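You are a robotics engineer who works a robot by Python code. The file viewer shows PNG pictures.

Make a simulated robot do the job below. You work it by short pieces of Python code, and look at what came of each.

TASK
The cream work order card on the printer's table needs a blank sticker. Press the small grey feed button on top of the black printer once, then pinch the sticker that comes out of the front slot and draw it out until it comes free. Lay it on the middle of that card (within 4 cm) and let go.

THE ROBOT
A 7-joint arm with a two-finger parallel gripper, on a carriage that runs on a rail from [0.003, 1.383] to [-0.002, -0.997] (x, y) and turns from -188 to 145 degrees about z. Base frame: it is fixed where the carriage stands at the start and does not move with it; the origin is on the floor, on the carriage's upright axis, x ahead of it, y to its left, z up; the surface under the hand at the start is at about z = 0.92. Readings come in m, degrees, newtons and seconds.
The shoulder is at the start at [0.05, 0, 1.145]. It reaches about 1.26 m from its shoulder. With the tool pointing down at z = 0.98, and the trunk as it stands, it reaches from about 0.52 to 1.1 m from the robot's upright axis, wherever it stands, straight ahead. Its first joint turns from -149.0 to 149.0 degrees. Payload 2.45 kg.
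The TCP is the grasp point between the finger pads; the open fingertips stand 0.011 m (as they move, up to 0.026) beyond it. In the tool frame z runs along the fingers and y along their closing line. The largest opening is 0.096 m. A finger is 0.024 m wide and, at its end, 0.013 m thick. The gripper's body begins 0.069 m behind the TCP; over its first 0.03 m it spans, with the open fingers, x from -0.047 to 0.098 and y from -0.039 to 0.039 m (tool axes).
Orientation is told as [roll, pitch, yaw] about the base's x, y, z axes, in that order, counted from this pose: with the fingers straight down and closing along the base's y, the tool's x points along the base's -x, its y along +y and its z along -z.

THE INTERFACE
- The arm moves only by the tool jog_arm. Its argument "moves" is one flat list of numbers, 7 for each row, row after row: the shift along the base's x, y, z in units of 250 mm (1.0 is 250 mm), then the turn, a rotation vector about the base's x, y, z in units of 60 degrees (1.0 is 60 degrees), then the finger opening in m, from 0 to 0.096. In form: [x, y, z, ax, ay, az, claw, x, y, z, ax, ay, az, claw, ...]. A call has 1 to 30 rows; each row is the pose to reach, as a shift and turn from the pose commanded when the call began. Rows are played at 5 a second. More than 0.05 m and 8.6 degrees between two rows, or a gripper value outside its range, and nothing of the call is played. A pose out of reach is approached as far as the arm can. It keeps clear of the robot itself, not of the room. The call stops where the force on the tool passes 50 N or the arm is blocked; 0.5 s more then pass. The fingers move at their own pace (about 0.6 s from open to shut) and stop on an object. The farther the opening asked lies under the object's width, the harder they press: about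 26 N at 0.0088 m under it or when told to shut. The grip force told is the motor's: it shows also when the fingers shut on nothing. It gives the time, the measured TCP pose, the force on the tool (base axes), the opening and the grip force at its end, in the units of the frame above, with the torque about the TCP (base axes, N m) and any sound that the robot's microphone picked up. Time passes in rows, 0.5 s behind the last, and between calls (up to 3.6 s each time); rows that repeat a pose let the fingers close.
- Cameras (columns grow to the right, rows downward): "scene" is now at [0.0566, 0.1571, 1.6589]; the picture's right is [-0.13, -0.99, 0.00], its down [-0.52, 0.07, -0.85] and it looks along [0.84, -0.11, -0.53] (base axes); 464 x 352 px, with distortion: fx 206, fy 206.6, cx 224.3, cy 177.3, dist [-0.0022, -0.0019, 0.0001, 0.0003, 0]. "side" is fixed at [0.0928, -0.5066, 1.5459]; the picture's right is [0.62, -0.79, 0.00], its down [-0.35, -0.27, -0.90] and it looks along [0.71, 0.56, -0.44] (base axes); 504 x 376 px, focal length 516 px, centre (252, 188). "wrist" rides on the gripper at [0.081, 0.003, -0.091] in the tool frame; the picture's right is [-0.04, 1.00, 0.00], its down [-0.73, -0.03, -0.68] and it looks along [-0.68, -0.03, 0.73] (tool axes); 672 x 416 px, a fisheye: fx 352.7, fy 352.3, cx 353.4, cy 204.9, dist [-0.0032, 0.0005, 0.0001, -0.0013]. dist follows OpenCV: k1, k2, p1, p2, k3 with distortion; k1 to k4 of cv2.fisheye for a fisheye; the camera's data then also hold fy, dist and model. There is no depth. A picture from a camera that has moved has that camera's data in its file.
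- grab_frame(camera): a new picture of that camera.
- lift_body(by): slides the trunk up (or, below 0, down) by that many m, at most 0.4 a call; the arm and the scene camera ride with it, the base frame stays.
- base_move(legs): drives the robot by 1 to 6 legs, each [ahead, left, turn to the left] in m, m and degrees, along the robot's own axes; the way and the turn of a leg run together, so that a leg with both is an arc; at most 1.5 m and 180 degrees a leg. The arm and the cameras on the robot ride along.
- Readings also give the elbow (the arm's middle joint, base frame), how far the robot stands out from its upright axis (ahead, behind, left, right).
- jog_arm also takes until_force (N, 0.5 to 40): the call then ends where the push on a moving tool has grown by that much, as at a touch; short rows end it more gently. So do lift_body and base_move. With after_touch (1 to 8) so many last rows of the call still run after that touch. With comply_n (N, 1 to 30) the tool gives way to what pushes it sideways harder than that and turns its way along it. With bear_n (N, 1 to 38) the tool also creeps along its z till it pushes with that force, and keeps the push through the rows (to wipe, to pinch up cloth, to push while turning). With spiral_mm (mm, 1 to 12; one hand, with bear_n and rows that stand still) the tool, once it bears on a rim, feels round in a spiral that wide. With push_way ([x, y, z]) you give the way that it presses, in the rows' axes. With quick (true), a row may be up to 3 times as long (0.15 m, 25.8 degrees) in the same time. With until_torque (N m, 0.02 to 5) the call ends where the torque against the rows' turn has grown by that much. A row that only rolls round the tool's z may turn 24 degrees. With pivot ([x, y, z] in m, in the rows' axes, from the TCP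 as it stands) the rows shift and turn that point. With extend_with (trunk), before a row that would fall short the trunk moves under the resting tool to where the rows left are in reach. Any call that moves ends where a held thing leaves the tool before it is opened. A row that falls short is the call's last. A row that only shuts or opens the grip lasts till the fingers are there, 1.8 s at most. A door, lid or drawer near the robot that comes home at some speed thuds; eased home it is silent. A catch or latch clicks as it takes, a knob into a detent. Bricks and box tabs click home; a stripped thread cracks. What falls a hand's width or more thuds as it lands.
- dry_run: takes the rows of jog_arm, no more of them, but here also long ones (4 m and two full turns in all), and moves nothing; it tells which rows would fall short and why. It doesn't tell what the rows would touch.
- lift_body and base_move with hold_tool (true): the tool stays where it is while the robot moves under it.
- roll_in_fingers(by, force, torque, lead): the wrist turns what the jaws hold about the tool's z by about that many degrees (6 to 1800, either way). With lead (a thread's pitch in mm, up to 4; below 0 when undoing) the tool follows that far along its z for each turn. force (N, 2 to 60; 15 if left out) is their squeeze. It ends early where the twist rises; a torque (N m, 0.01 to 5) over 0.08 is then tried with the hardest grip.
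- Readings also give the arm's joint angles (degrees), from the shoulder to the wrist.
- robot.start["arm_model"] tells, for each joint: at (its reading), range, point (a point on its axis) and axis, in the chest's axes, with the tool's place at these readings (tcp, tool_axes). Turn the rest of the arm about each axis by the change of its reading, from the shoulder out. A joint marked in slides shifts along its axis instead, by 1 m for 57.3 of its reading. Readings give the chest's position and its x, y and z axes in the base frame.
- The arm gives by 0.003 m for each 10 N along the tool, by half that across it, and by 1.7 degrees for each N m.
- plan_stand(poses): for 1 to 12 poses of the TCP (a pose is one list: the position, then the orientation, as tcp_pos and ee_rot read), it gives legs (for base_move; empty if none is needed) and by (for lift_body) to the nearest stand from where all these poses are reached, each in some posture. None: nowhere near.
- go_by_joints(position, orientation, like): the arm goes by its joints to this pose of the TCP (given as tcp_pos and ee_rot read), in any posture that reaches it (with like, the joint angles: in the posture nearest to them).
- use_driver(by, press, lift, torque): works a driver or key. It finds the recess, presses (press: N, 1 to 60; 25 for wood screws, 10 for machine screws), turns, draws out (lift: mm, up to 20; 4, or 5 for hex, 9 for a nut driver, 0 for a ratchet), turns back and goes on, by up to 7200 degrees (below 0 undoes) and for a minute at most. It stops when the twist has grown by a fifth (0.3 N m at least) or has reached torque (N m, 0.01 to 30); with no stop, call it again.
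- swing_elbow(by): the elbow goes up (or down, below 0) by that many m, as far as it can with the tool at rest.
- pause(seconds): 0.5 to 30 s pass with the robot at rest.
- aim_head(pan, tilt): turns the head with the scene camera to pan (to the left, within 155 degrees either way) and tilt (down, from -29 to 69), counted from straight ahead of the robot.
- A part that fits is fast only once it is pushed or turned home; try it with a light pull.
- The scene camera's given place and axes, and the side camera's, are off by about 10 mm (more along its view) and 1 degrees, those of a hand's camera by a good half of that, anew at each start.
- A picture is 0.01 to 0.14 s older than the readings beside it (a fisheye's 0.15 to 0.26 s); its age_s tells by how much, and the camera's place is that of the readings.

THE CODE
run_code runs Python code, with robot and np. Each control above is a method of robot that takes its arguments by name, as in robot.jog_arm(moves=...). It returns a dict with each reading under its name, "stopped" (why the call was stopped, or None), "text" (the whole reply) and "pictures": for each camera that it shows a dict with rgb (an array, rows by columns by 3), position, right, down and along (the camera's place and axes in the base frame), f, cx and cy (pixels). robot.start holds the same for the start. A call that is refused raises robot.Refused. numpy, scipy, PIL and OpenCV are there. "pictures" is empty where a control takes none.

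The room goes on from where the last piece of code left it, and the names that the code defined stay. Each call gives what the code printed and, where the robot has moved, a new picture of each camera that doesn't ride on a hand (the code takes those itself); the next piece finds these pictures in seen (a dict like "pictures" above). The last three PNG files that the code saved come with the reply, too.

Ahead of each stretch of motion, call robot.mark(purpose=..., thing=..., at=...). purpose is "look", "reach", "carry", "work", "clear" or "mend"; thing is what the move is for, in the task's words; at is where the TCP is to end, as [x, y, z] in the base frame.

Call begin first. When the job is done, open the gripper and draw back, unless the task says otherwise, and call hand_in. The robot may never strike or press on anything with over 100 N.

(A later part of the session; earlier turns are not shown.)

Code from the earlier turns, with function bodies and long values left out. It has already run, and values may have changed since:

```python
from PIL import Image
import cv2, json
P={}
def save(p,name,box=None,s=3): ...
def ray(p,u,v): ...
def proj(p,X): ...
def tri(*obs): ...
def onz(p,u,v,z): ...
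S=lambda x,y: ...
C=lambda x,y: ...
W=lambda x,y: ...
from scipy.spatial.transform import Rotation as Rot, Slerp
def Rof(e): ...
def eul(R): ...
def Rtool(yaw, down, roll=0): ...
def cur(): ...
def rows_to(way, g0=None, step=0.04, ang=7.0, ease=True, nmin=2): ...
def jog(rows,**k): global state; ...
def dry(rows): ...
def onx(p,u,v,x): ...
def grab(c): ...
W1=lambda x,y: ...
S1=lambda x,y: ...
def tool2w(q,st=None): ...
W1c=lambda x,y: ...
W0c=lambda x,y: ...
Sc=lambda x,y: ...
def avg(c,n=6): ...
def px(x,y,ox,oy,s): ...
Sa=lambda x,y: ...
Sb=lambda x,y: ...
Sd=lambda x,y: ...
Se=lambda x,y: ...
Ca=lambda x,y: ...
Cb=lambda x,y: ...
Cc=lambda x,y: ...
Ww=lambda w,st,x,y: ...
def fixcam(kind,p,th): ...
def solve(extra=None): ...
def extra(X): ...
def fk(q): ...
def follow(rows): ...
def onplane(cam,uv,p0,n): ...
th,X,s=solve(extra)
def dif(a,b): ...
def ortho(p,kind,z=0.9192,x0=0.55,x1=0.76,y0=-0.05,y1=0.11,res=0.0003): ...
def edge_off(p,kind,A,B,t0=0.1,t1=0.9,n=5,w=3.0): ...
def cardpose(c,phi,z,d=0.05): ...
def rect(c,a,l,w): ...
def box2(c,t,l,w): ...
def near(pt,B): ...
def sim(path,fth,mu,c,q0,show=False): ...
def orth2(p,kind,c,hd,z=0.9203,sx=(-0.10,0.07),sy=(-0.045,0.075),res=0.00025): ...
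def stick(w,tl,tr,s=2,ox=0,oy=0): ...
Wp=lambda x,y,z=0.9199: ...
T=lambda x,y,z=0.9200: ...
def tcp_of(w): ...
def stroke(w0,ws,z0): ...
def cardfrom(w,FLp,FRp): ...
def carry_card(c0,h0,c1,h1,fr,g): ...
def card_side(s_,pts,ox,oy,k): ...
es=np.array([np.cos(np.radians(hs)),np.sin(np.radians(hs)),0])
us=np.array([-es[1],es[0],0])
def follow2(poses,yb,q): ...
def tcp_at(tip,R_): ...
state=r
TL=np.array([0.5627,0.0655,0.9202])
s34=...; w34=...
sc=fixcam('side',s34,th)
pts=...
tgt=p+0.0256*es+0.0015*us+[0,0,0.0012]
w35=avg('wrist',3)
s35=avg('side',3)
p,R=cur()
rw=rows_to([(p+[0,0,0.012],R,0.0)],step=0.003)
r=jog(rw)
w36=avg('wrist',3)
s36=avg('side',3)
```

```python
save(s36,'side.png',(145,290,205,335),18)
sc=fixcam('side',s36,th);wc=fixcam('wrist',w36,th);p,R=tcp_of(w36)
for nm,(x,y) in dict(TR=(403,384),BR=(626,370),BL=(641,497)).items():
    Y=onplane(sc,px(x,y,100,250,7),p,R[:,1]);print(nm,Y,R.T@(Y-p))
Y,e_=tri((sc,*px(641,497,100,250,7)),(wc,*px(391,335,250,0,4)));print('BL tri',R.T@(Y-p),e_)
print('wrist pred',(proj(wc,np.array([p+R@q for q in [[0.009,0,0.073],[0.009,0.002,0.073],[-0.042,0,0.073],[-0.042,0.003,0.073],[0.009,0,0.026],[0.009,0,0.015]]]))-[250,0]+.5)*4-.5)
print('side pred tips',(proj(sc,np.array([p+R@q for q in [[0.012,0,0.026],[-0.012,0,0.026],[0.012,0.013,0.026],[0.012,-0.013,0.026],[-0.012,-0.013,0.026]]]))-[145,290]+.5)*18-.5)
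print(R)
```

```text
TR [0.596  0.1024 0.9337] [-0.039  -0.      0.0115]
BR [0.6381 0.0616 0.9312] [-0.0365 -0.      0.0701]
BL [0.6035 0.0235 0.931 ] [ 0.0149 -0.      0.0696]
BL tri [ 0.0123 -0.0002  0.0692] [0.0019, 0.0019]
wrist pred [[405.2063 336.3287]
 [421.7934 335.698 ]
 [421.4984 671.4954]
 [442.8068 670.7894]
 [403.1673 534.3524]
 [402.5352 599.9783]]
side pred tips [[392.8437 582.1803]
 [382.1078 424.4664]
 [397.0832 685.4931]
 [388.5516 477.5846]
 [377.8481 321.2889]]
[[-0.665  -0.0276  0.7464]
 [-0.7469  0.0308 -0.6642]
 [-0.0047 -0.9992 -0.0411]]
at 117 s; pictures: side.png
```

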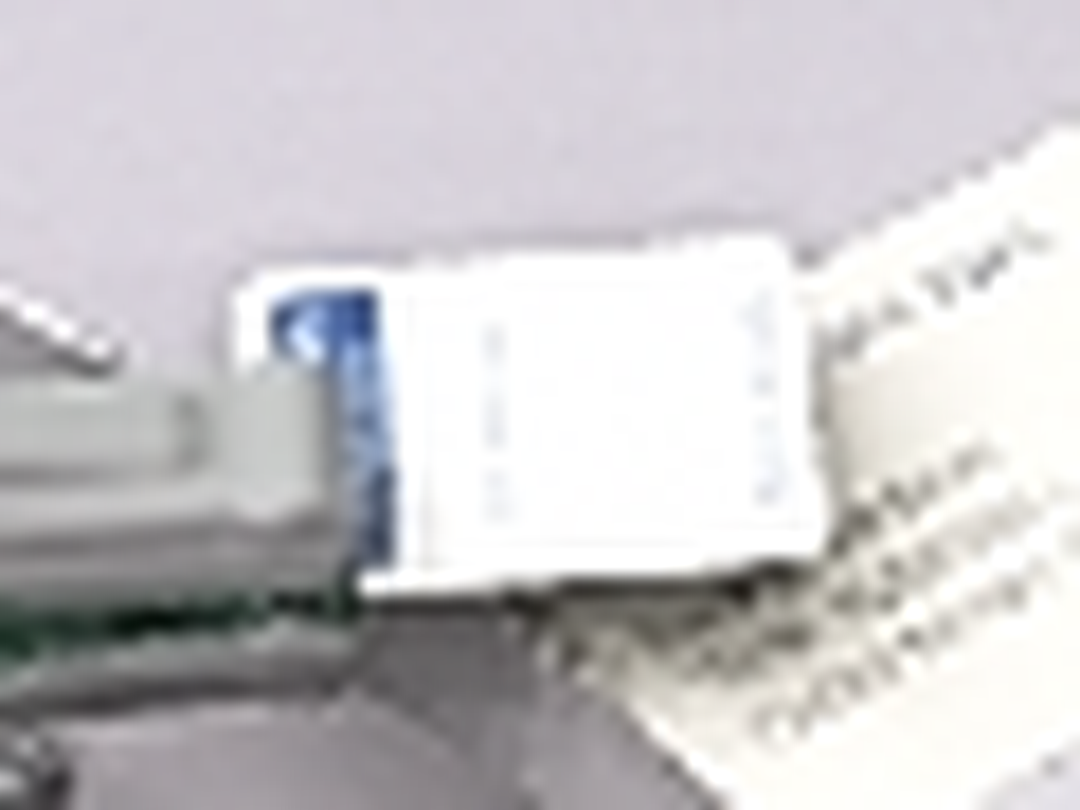

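```python
cc=np.array([0.6472,0.0274,0.9200]);hdc=-8.9
a2=np.array([np.cos(np.radians(hdc)),np.sin(np.radians(hdc)),0]);b2=np.array([-a2[1],a2[0],0])
Rl=Rtool(hdc+1.0,38,180)
foot=cc+0.027*a2
qf=np.array([-0.0135,0,0.0725])
play=foot-Rl@qf;print(play)
p,R=cur()
way=[(p+[0.004,-0.008,0.032],Rtool(-34,14,180),0.0),(play+[0,0,0.006],Rl,0.0)]
rw=rows_to(way,step=0.015,ang=5)
d=robot.dry_run(moves=[float(x) for x in np.ravel(rw)])['text'];print(d)
if 'every row is in reach' in d:
    robot.mark(purpose='mend',thing='sticker to the middle of the cream work order card',at=[float(x) for x in play+[0,0,0.006]])
    r=jog(rw)
    w37=avg('wrist',3);s37=avg('side',3)
    save(w37,'wrist.png',None,2)
    save(s37,'side.png',(100,230,260,356),7)
```

```text
[0.6154 0.0177 0.9646]
every row is in reach
t: 119.9
tcp_pos: [0.6154, 0.0199, 0.9721]
ee_rot: [-52.0, 0.0, 82.0]
contact_force: [0.5, -0.7, -1.0]
moment: [-0.02, -0.01, -0.03]
grip_width: 0.0005
grip_force: 21.2
joint angles: [-39.2, 85.5, 1.4, 1.4, -45.3, -54.3, -26.1]
elbow: [0.3692, -0.0212, 1.1102]
joints allow a turn about the tool's z of: [190.0, -140.0]
trunk travel left (down, up): [-0.65, 0.06]
robot x, y, heading: [-0.0019, -0.2787, -0.2]
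stands out: [0.642, 0.267, 1.87, 0.931]
chest position: [-0.0005, -0.277, 1.1449]
chest axes: [[1.0, -0.004, 0.0], [0.004, 1.0, 0.0], [0.0, 0.0, 1.0]]
head pan, tilt: [-7.2, 31.9]
at 120 s; pictures: scene, side, wrist.png, side.png
```

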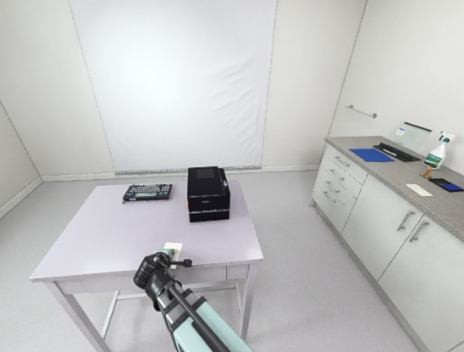

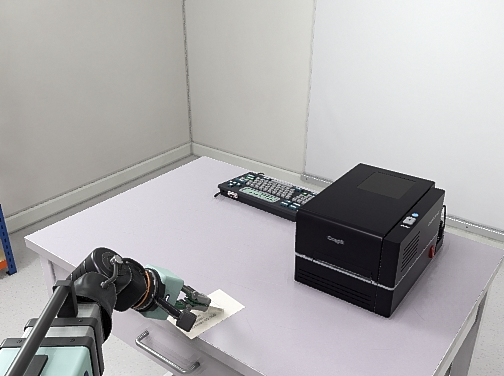

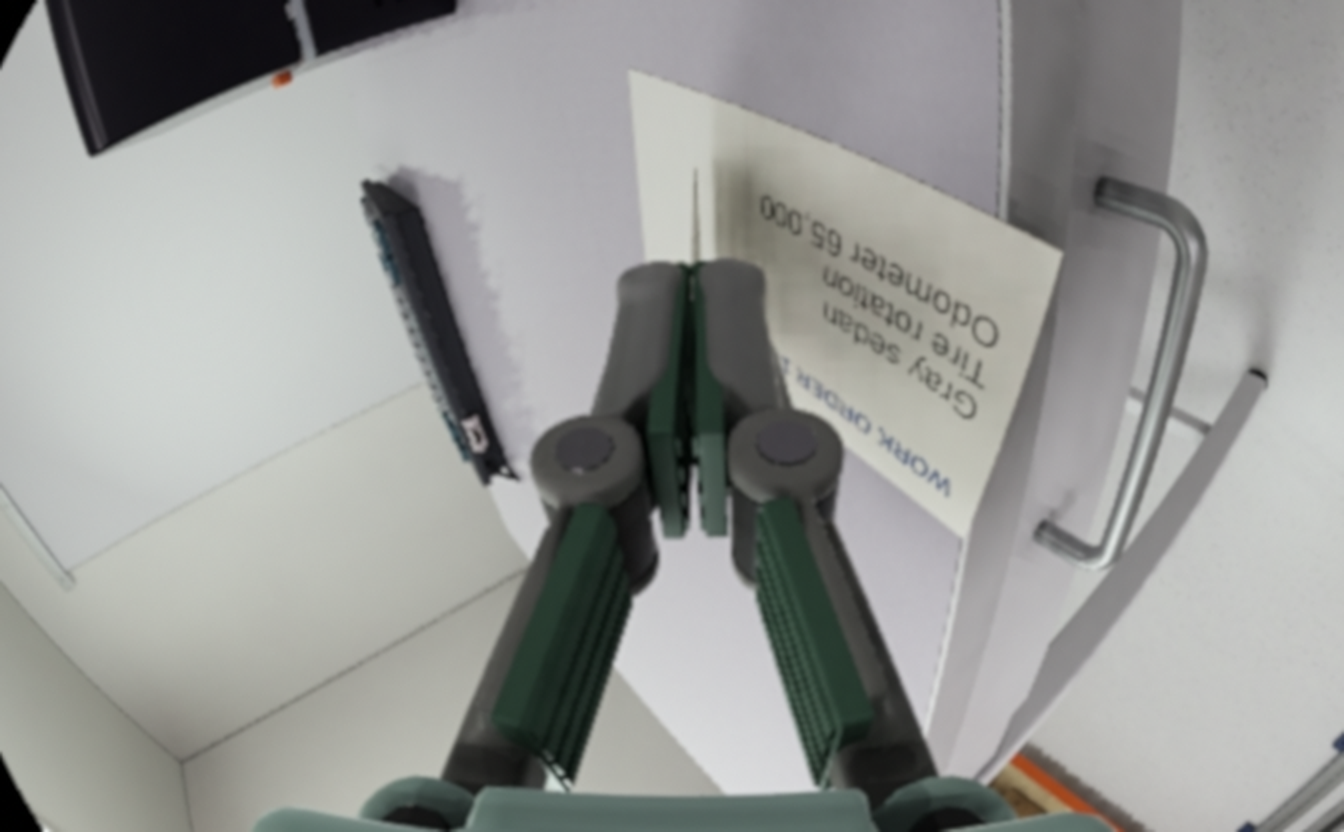

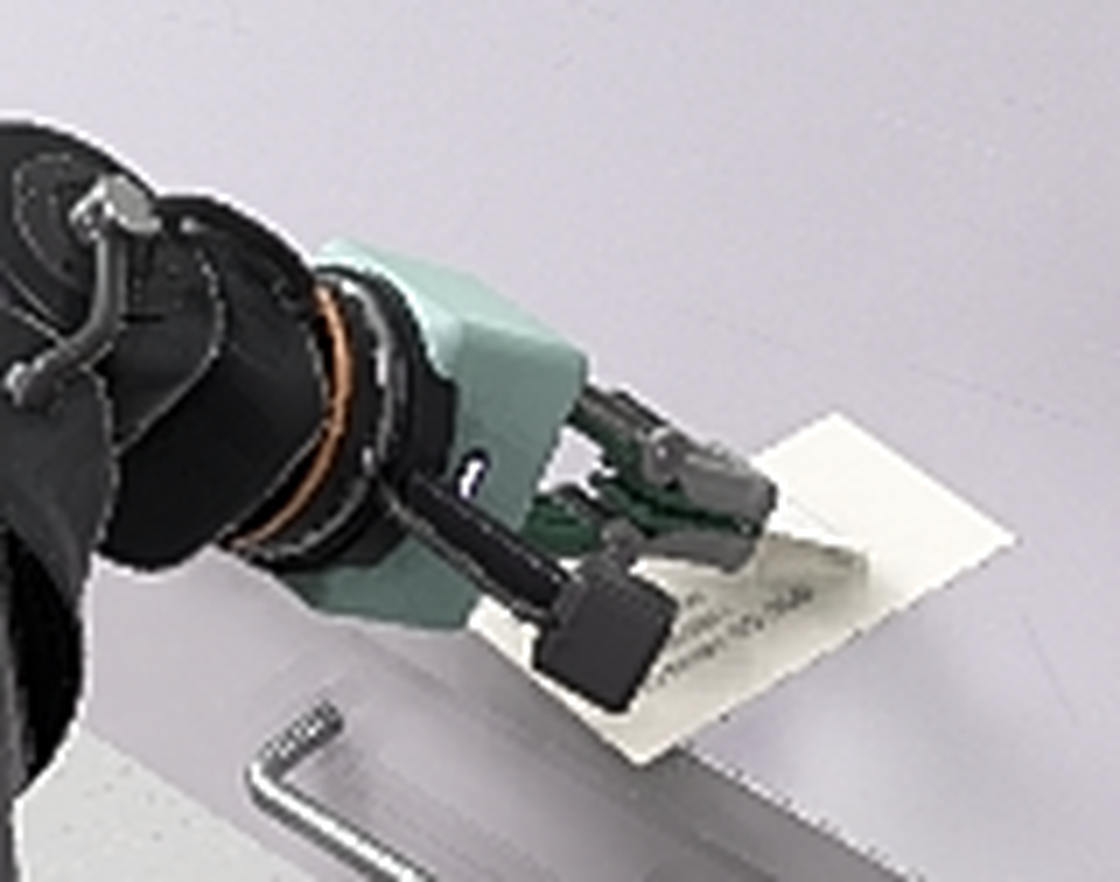

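```python
wc=fixcam('wrist',w37,th);p,R=tcp_of(w37)
for z in (0.918,0.9195,0.921):
    q=[onz(wc,*px(x,y,0,0,2),z) for x,y in [(629,69),(1063,253),(963,537)]];print(z,q,np.linalg.norm(q[0]-q[1]),np.linalg.norm(q[2]-q[1]),(q[0]+q[2])/2)
q=[onz(wc,*px(x,y,0,0,2),0.9195) for x,y in [(629,69),(1063,253),(963,537)]];ccw=(q[0]+q[2])/2
fnow=p+R@qf;print('foot',fnow,(fnow-ccw)@a2,(fnow-ccw)@b2)
corr=(0.027-(fnow-ccw)@a2)*a2-((fnow-ccw)@b2)*b2;print(corr)
corr=np.clip(corr,-0.004,0.004)
robot.mark(purpose='mend',thing='sticker to the middle of the cream work order card',at=[float(x) for x in p+corr-[0,0,0.007]])
dz=[-0.0015,-0.003]+list(np.arange(-0.004,-0.0101,-0.0005))
rows=np.array([list((corr*min(1,(i+1)/2)+[0,0,z])/0.25)+[0,0,0,0.0] for i,z in enumerate(dz)])
r=jog(rows,until_force=1.2)
w38=avg('wrist',3);s38=avg('side',3)
p,R=tcp_of(w38);print(p,p+R@qf)
save(w38,'wrist.png',(260,20,460,220),5)
save(s38,'side.png',(170,270,260,350),11)
```

```text
0.918 [array([ 0.7139, -0.0187,  0.918 ]), array([0.5819, 0.003 , 0.918 ]), array([0.5952, 0.0816, 0.918 ])] 0.1337717832728562 0.07971731305055382 [0.6545 0.0315 0.918 ]
0.9195 [array([ 0.7113, -0.0191,  0.9195]), array([0.5812, 0.0022, 0.9195]), array([0.5943, 0.0798, 0.9195])] 0.13183209017534386 0.07869796693689107 [0.6528 0.0303 0.9195]
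0.921 [array([ 0.7088, -0.0195,  0.921 ]), array([0.5806, 0.0015, 0.921 ]), array([0.5934, 0.078 , 0.921 ])] 0.12990858324221688 0.07756345789094243 [0.6511 0.0292 0.921 ]
foot [0.6734 0.0251 0.9281] 0.02114791367890543 -0.0020171635274430434
[0.0061 0.0011 0.    ]
t: 123.0
tcp_pos: [0.619, 0.0183, 0.963]
ee_rot: [-52.0, 0.0, 82.0]
contact_force: [0.0, -0.5, 1.4]
moment: [0.02, -0.05, 0.01]
grip_width: 0.0005
grip_force: 21.2
joint angles: [-39.0, 84.6, 1.5, 1.5, -45.7, -53.4, -25.4]
elbow: [0.3704, -0.0197, 1.1068]
joints allow a turn about the tool's z of: [190.0, -140.0]
trunk travel left (down, up): [-0.65, 0.06]
robot x, y, heading: [-0.0019, -0.2787, -0.2]
stands out: [0.646, 0.267, 1.87, 0.931]
chest position: [-0.0005, -0.2771, 1.1449]
chest axes: [[1.0, -0.004, 0.0], [0.004, 1.0, 0.0], [0.0, 0.0, 1.0]]
head pan, tilt: [-7.2, 31.9]
stopped in row 13: the force on the tool changed by as much as was asked; the commanded pose now lies on the row's line, as far along as the tool got
[0.6172 0.0182 0.9636] [0.6757 0.0234 0.919 ]
at 123 s; pictures: scene, side, wrist.png, side.png
```

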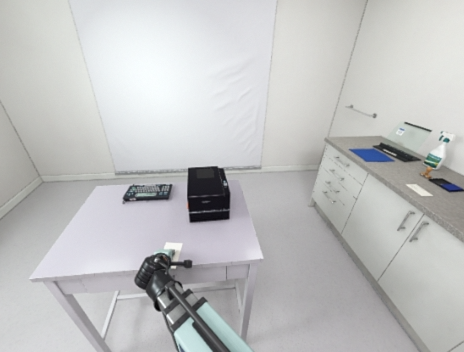

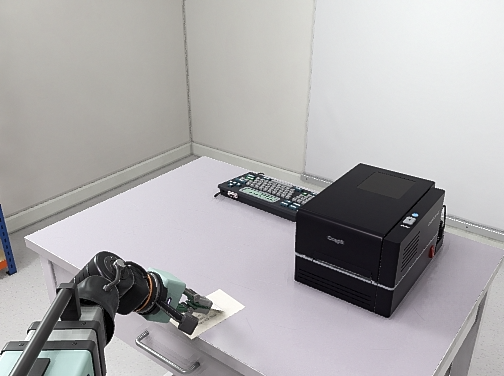

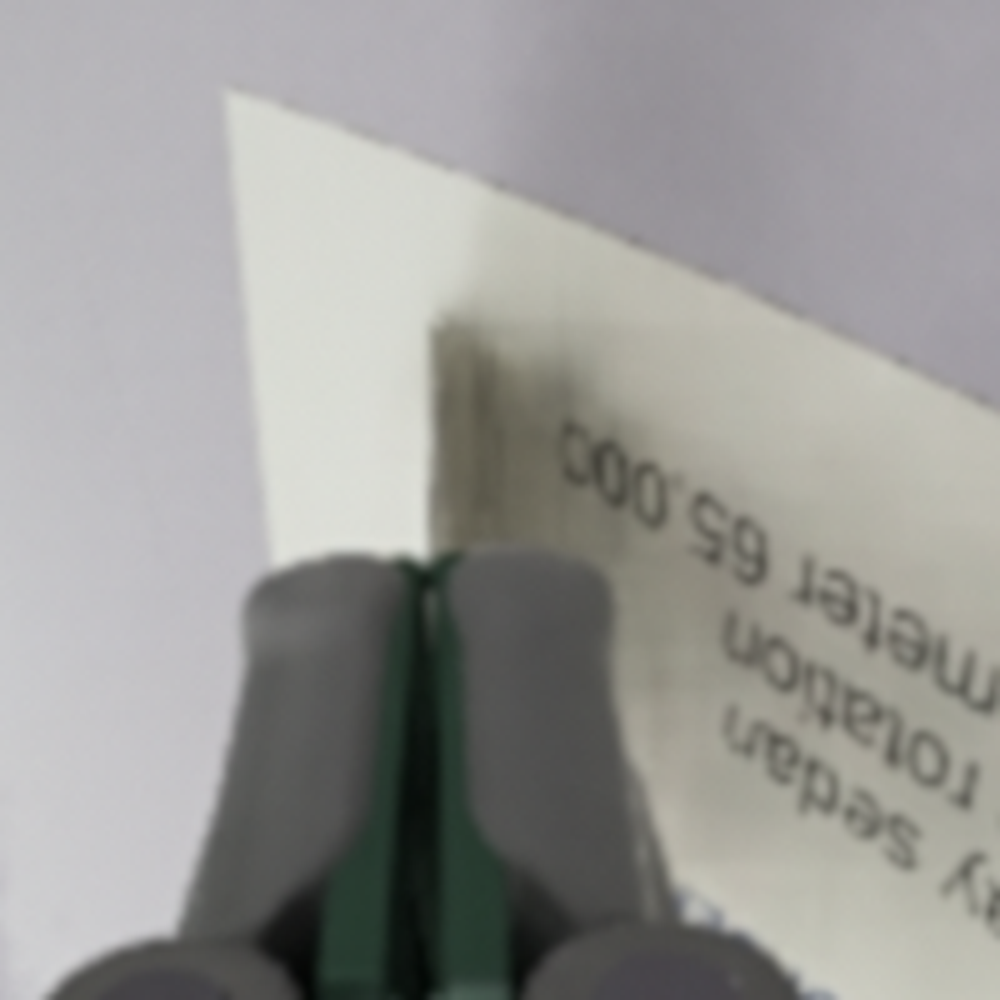

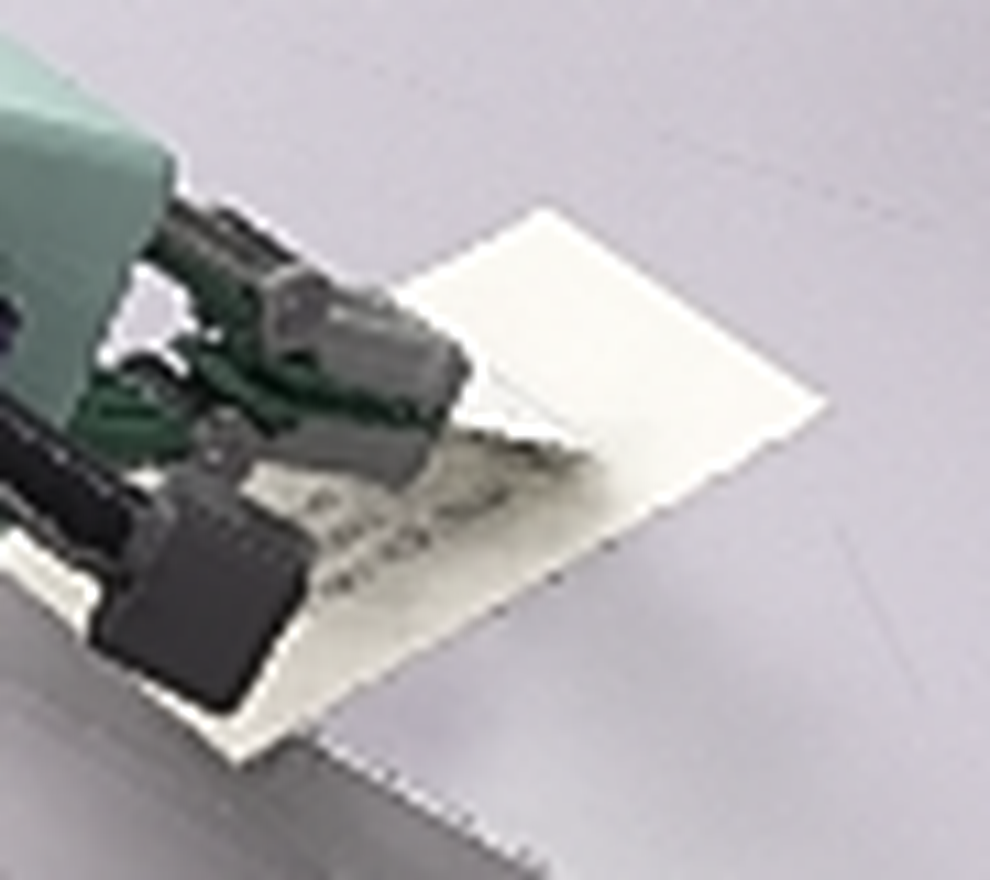

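```python
p0=(np.array(state['tcp_pos'])+p)/2; _,Rc=cur()
hv=Rc[:,2]*[1,1,0];hv/=np.linalg.norm(hv);lat=np.array([-hv[1],hv[0],0])
b0=np.degrees(np.arcsin(-Rc[2,2]));E=24.5;L=58.0
def tcp2d(beta,w_,h_,u_,bias):
    b=np.radians(beta);zt=np.array([np.cos(b),-np.sin(b)]);nu=np.array([np.sin(b),np.cos(b)])
    zn=h_+u_*np.sin(b);near_=np.array([-np.sqrt(L*L-zn*zn)+bias,zn]);tip=near_+u_*zt
    upper=tip+w_*nu;clear=upper[1]-zn*max(0,-upper[0])/-near_[0]
    return tip-E*zt+w_/2*nu,tip,clear
t0,tip0,_=tcp2d(b0,0,48*np.sin(np.radians(b0)),10,0);print(b0,t0,tip0)
rows=[]
# open first, the hand at rest
for g in (0.004,0.008,0.012,0.016): rows.append([0,0,0,0,0,0,g])
h1=tip0[1]-8*np.cos(np.radians(b0))
N=12
gs=[0.0195,0.023,0.0265,0.030,0.0335]+[0.0335]*7
for i in range(1,N+1):
    f=i/N;f=f*f*(3-2*f)*0.5+0.5*f
    beta=b0+(70-b0)*f;w_=gs[i-1]*1000
    t,tip,cl=tcp2d(beta,w_,h1+(7.5-h1)*f,9.5,2.0*min(1,2*f))
    d=t-t0;print(round(beta),w_,d.round(1),tip.round(1),round(cl,1))
    rows.append(list((hv*d[0]+[0,0,d[1]])/250)+list(lat*(beta-b0)/60)+[gs[i-1]])
rows=np.array(rows)
print(eul(Rot.from_rotvec(np.radians(rows[-1,3:6]*60)).as_matrix()@Rc),eul(Rtool(-8,70,180)))
robot.mark(purpose='mend',thing='sticker to the middle of the cream work order card',at=[float(x) for x in p0+rows[-1,:3]*0.25])
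r=jog(rows)
w39=avg('wrist',3);s39=avg('side',3)
save(w39,'wrist.png',(240,20,480,240),4)
save(s39,'side.png',(160,260,260,350),10)
```

```text
38.00000000000001 [-57.1308  44.6355] [-37.8245  29.5518]
40 19.5 [1.5 0.9] [-43.   22.4] 20.1
42 23.0 [3.1 1.6] [-43.4  21.4] 23.1
45 26.5 [5. 2.] [-43.9  20. ] 25.6
47 30.0 [7.2 2.1] [-44.4  18.6] 27.6
51 33.5 [9.5 1.9] [-45.  17.] 29.1
54 33.5 [10.6  0.4] [-45.6  15.4] 26.7
57 33.5 [11.4 -1.2] [-46.6  13.7] 24.1
61 33.5 [12.  -2.9] [-47.6  12.2] 21.4
64 33.5 [12.7 -4.5] [-48.5  10.7] 18.9
66 33.5 [13.3 -6.1] [-49.3   9.4] 16.6
68 33.5 [13.8 -7.4] [-49.9   8.3] 14.6
70 33.5 [14.1 -8.4] [-50.4   7.5] 13.2
[-20.  -0.  82.] [-20.   0.  82.]
t: 127.2
tcp_pos: [0.6327, 0.0166, 0.9556]
ee_rot: [-20.0, 0.2, 82.0]
contact_force: [-0.1, 0.5, 0.4]
moment: [-0.02, 0.02, 0.0]
grip_width: 0.0334
grip_force: 0.0
joint angles: [-31.2, 91.4, 3.8, 3.8, -13.0, -76.0, -49.6]
elbow: [0.4711, -0.026, 1.1599]
joints allow a turn about the tool's z of: [220.0, -120.0]
trunk travel left (down, up): [-0.65, 0.06]
robot x, y, heading: [-0.0019, -0.2787, -0.2]
stands out: [0.669, 0.267, 1.87, 0.931]
chest position: [-0.0004, -0.2771, 1.1449]
chest axes: [[1.0, -0.004, 0.0], [0.004, 1.0, 0.0], [0.0, 0.0, 1.0]]
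head pan, tilt: [-7.2, 31.9]
at 127 s; pictures: scene, side, wrist.png, side.png
```

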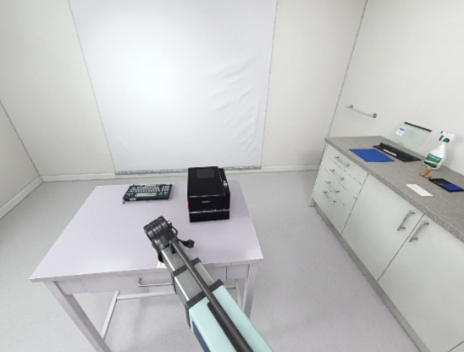

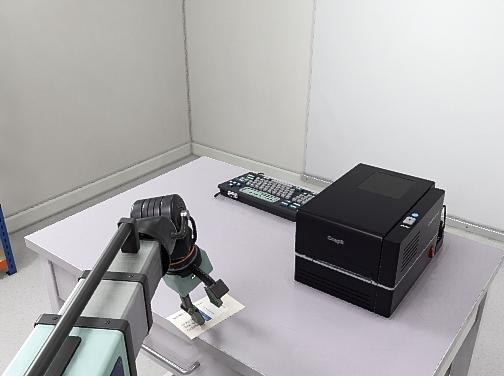

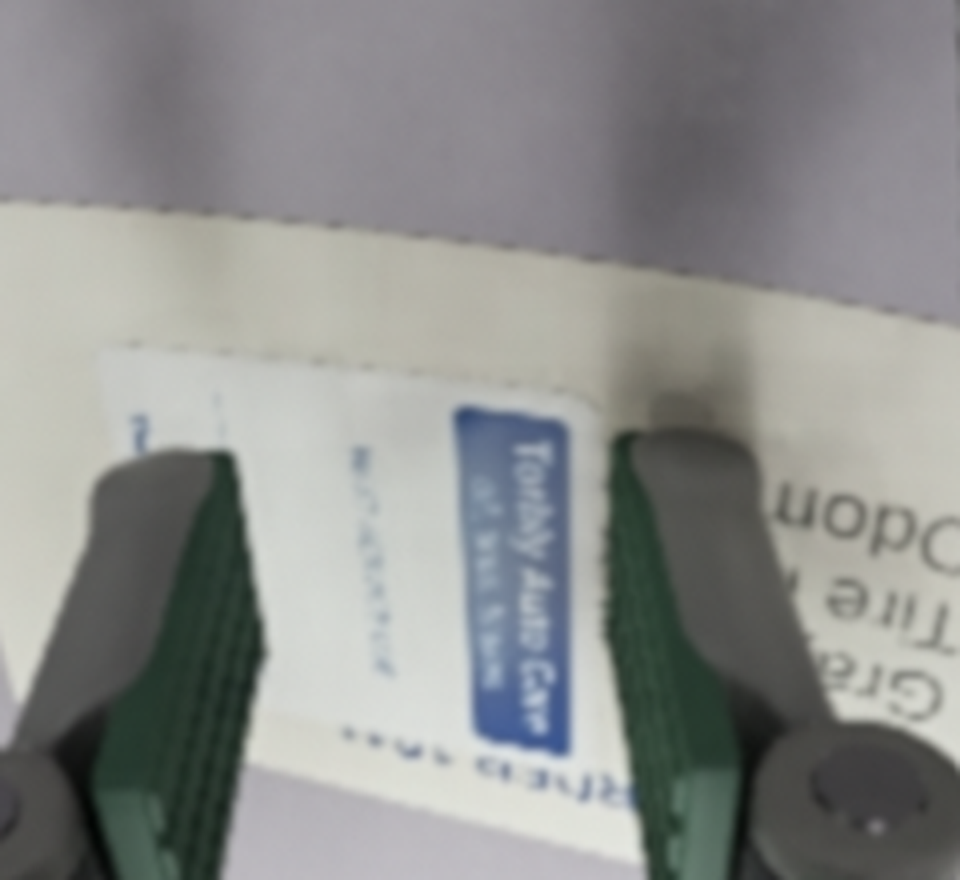

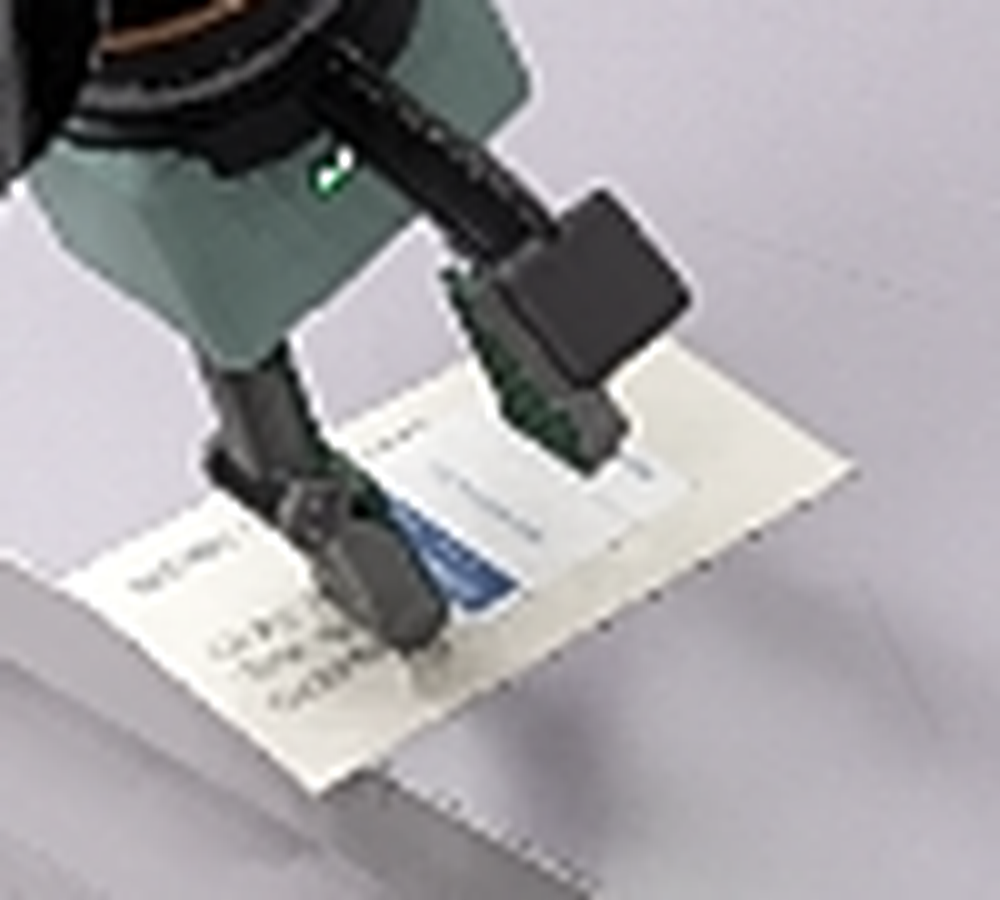

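```python
wc=fixcam('wrist',w39,th);sc=fixcam('side',s39,th)
Wq=lambda x,y,z=0.921:onz(wc,*px(x,y,240,20,4),z)
e0,e1=Wq(0,201),Wq(958,325);da=(e0-e1)/np.linalg.norm(e0-e1);db=np.array([-da[1],da[0],0])
for nm,xy in dict(far=(100,346),mid=(350,366),near=(590,397)).items():
    Y=Wq(*xy);print(nm,'along',round((Y-e1)@da,4),'from the card edge',round((Y-e1)@db,4))
Image.fromarray(np.hstack([ortho(w39,'wrist',z=0.921),ortho(s39,'side')])).save('ortho.png')
```

```text
far along 0.087 from the card edge 0.0167
mid along 0.0572 from the card edge 0.0151
near along 0.0324 from the card edge 0.0143
at 127 s; pictures: ortho.png
```

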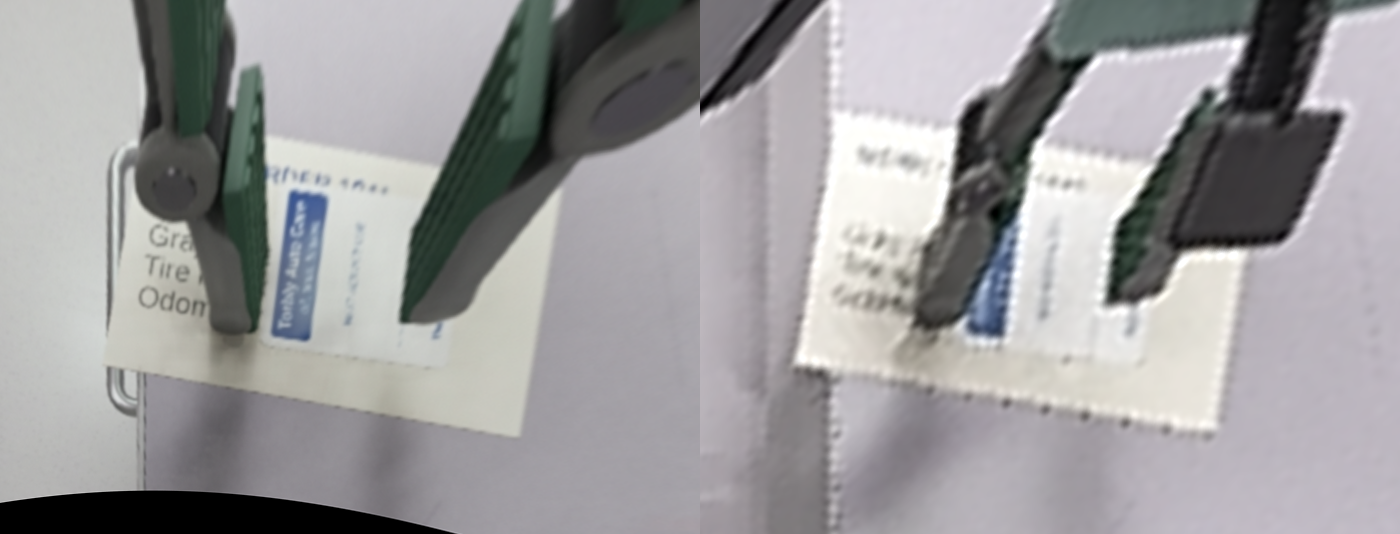

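```python
p,R=cur()
end=p+[-0.045,0.02,0.12]
robot.mark(purpose='clear',thing='sticker on the cream work order card',at=[float(x) for x in end])
rw=rows_to([(p-0.004*hv-R[:,2]*0.015,R,0.0335),(end,R,0.096)],g0=0.0335,step=0.022)
r=jog(rw)
w40=avg('wrist',4);s40=avg('side',4);c40=avg('scene',4)
save(w40,'wrist.png',None,2)
save(s40,'side.png',(140,260,280,370),7)
Image.fromarray(np.hstack([ortho(w40,'wrist',z=0.921),ortho(s40,'side')])).save('ortho.png')
```

```text
t: 129.3
tcp_pos: [0.5869, 0.0352, 1.0759]
ee_rot: [-20.0, 0.1, 81.9]
contact_force: [-0.3, 0.4, -0.1]
moment: [0.01, 0.01, 0.01]
grip_width: 0.0959
grip_force: 0.1
joint angles: [-35.1, 103.4, 3.5, 3.5, -13.6, -88.5, -48.5]
elbow: [0.4319, -0.007, 1.2544]
joints allow a turn about the tool's z of: [220.0, -120.0]
trunk travel left (down, up): [-0.65, 0.06]
robot x, y, heading: [-0.0019, -0.2787, -0.2]
stands out: [0.647, 0.267, 1.87, 0.931]
chest position: [-0.0005, -0.2771, 1.1449]
chest axes: [[1.0, -0.004, 0.0], [0.004, 1.0, 0.0], [0.0, 0.0, 1.0]]
head pan, tilt: [-7.2, 31.9]
at 129 s; pictures: scene, side, wrist.png, side.png, ortho.png
```

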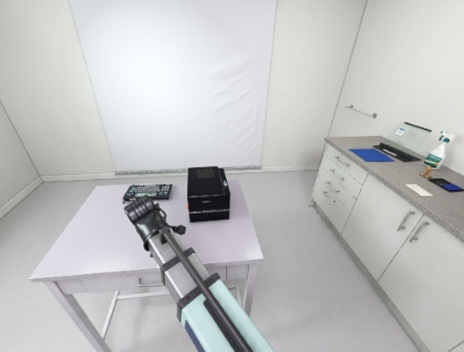

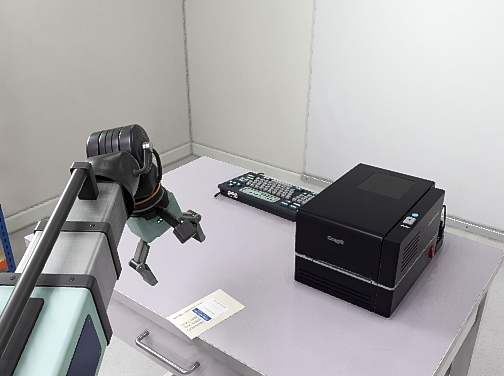

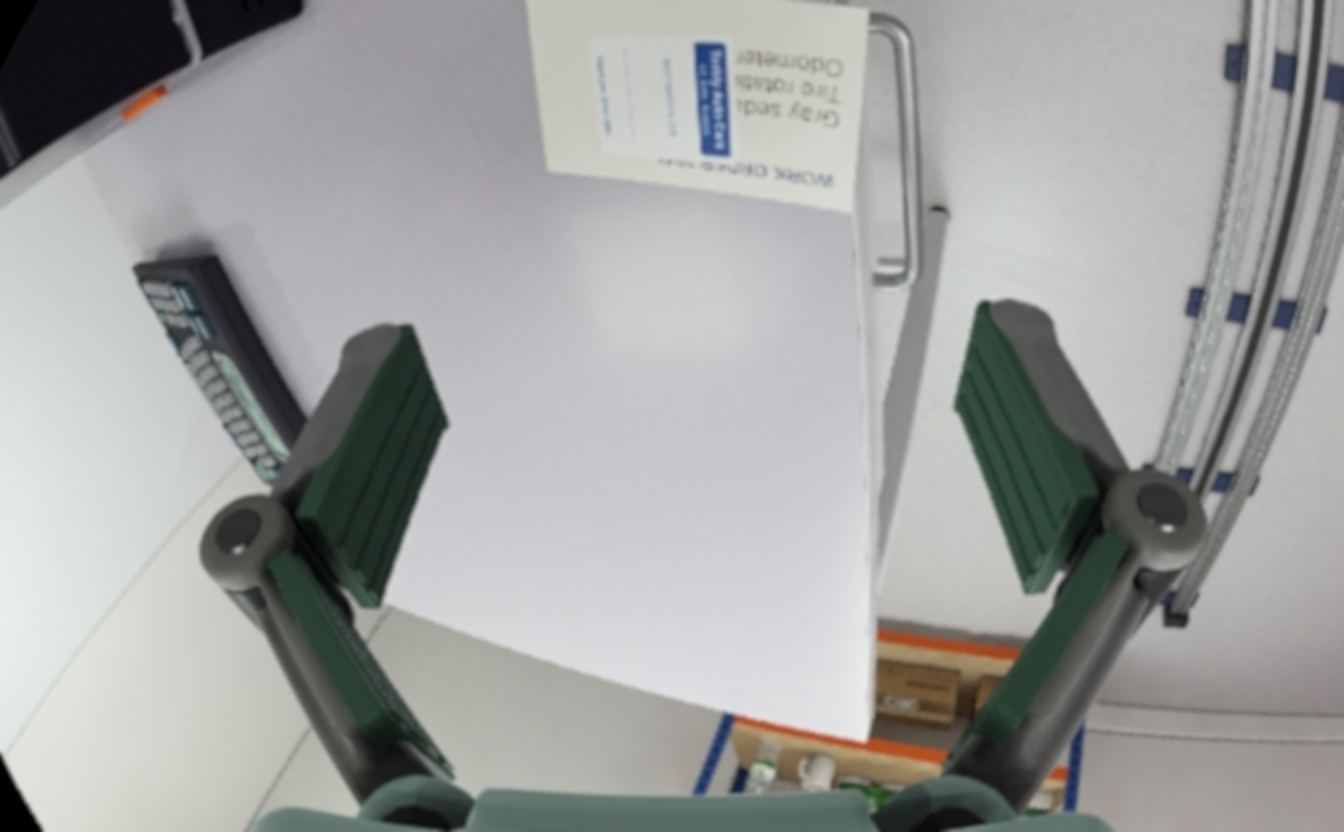

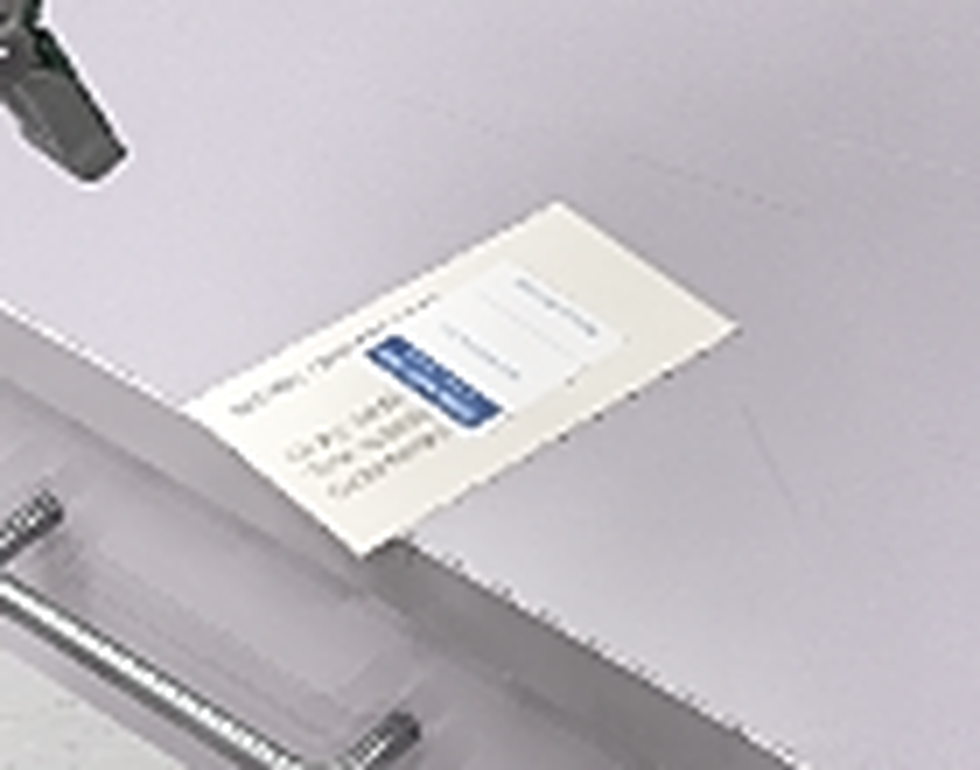

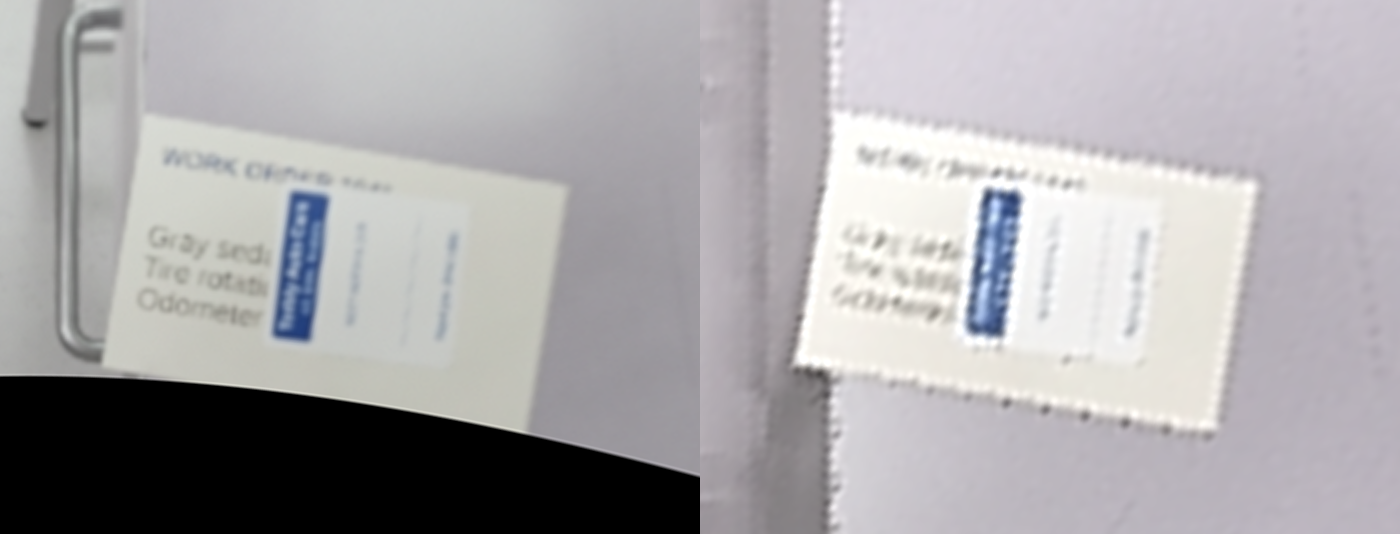

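```python
sc=fixcam('side',s40,th);Q=lambda pts:np.array([onz(sc,*px(x,y,140,260,7),0.9197) for x,y in pts])
c1=Q([(557,202),(742,327),(360,559),(183,408)]);c0=Q([(534,188),(725,308),(368,547),(181,405)]);sk=Q([(500,258),(628,339),(476,437),(352,354)])
hdg=lambda c:np.degrees(np.arctan2(*((c[0]+c[1]-c[2]-c[3])[[1,0]])))
print('sticker from card middle, m',np.linalg.norm(sk.mean(0)-c1.mean(0)))
print('card from first place, m',np.linalg.norm(c1.mean(0)-c0.mean(0)),'turn',hdg(c1)-hdg(c0))
a=s40['rgb'][150:330,280:460].astype(float);b=P['side']['rgb'][150:330,280:460].astype(float)
print('printer shift px',cv2.phaseCorrelate(a.mean(2),b.mean(2))[0])
```

```text
sticker from card middle, m 0.01062949904746221
card from first place, m 0.005660830327787645 turn -3.4187619187287925
printer shift px (0.015212276183021345, -0.00907768531851616)
at 129 s; pictures: none, as the robot has not moved
```

Request:
hand_in()

```text
Handed in.
```

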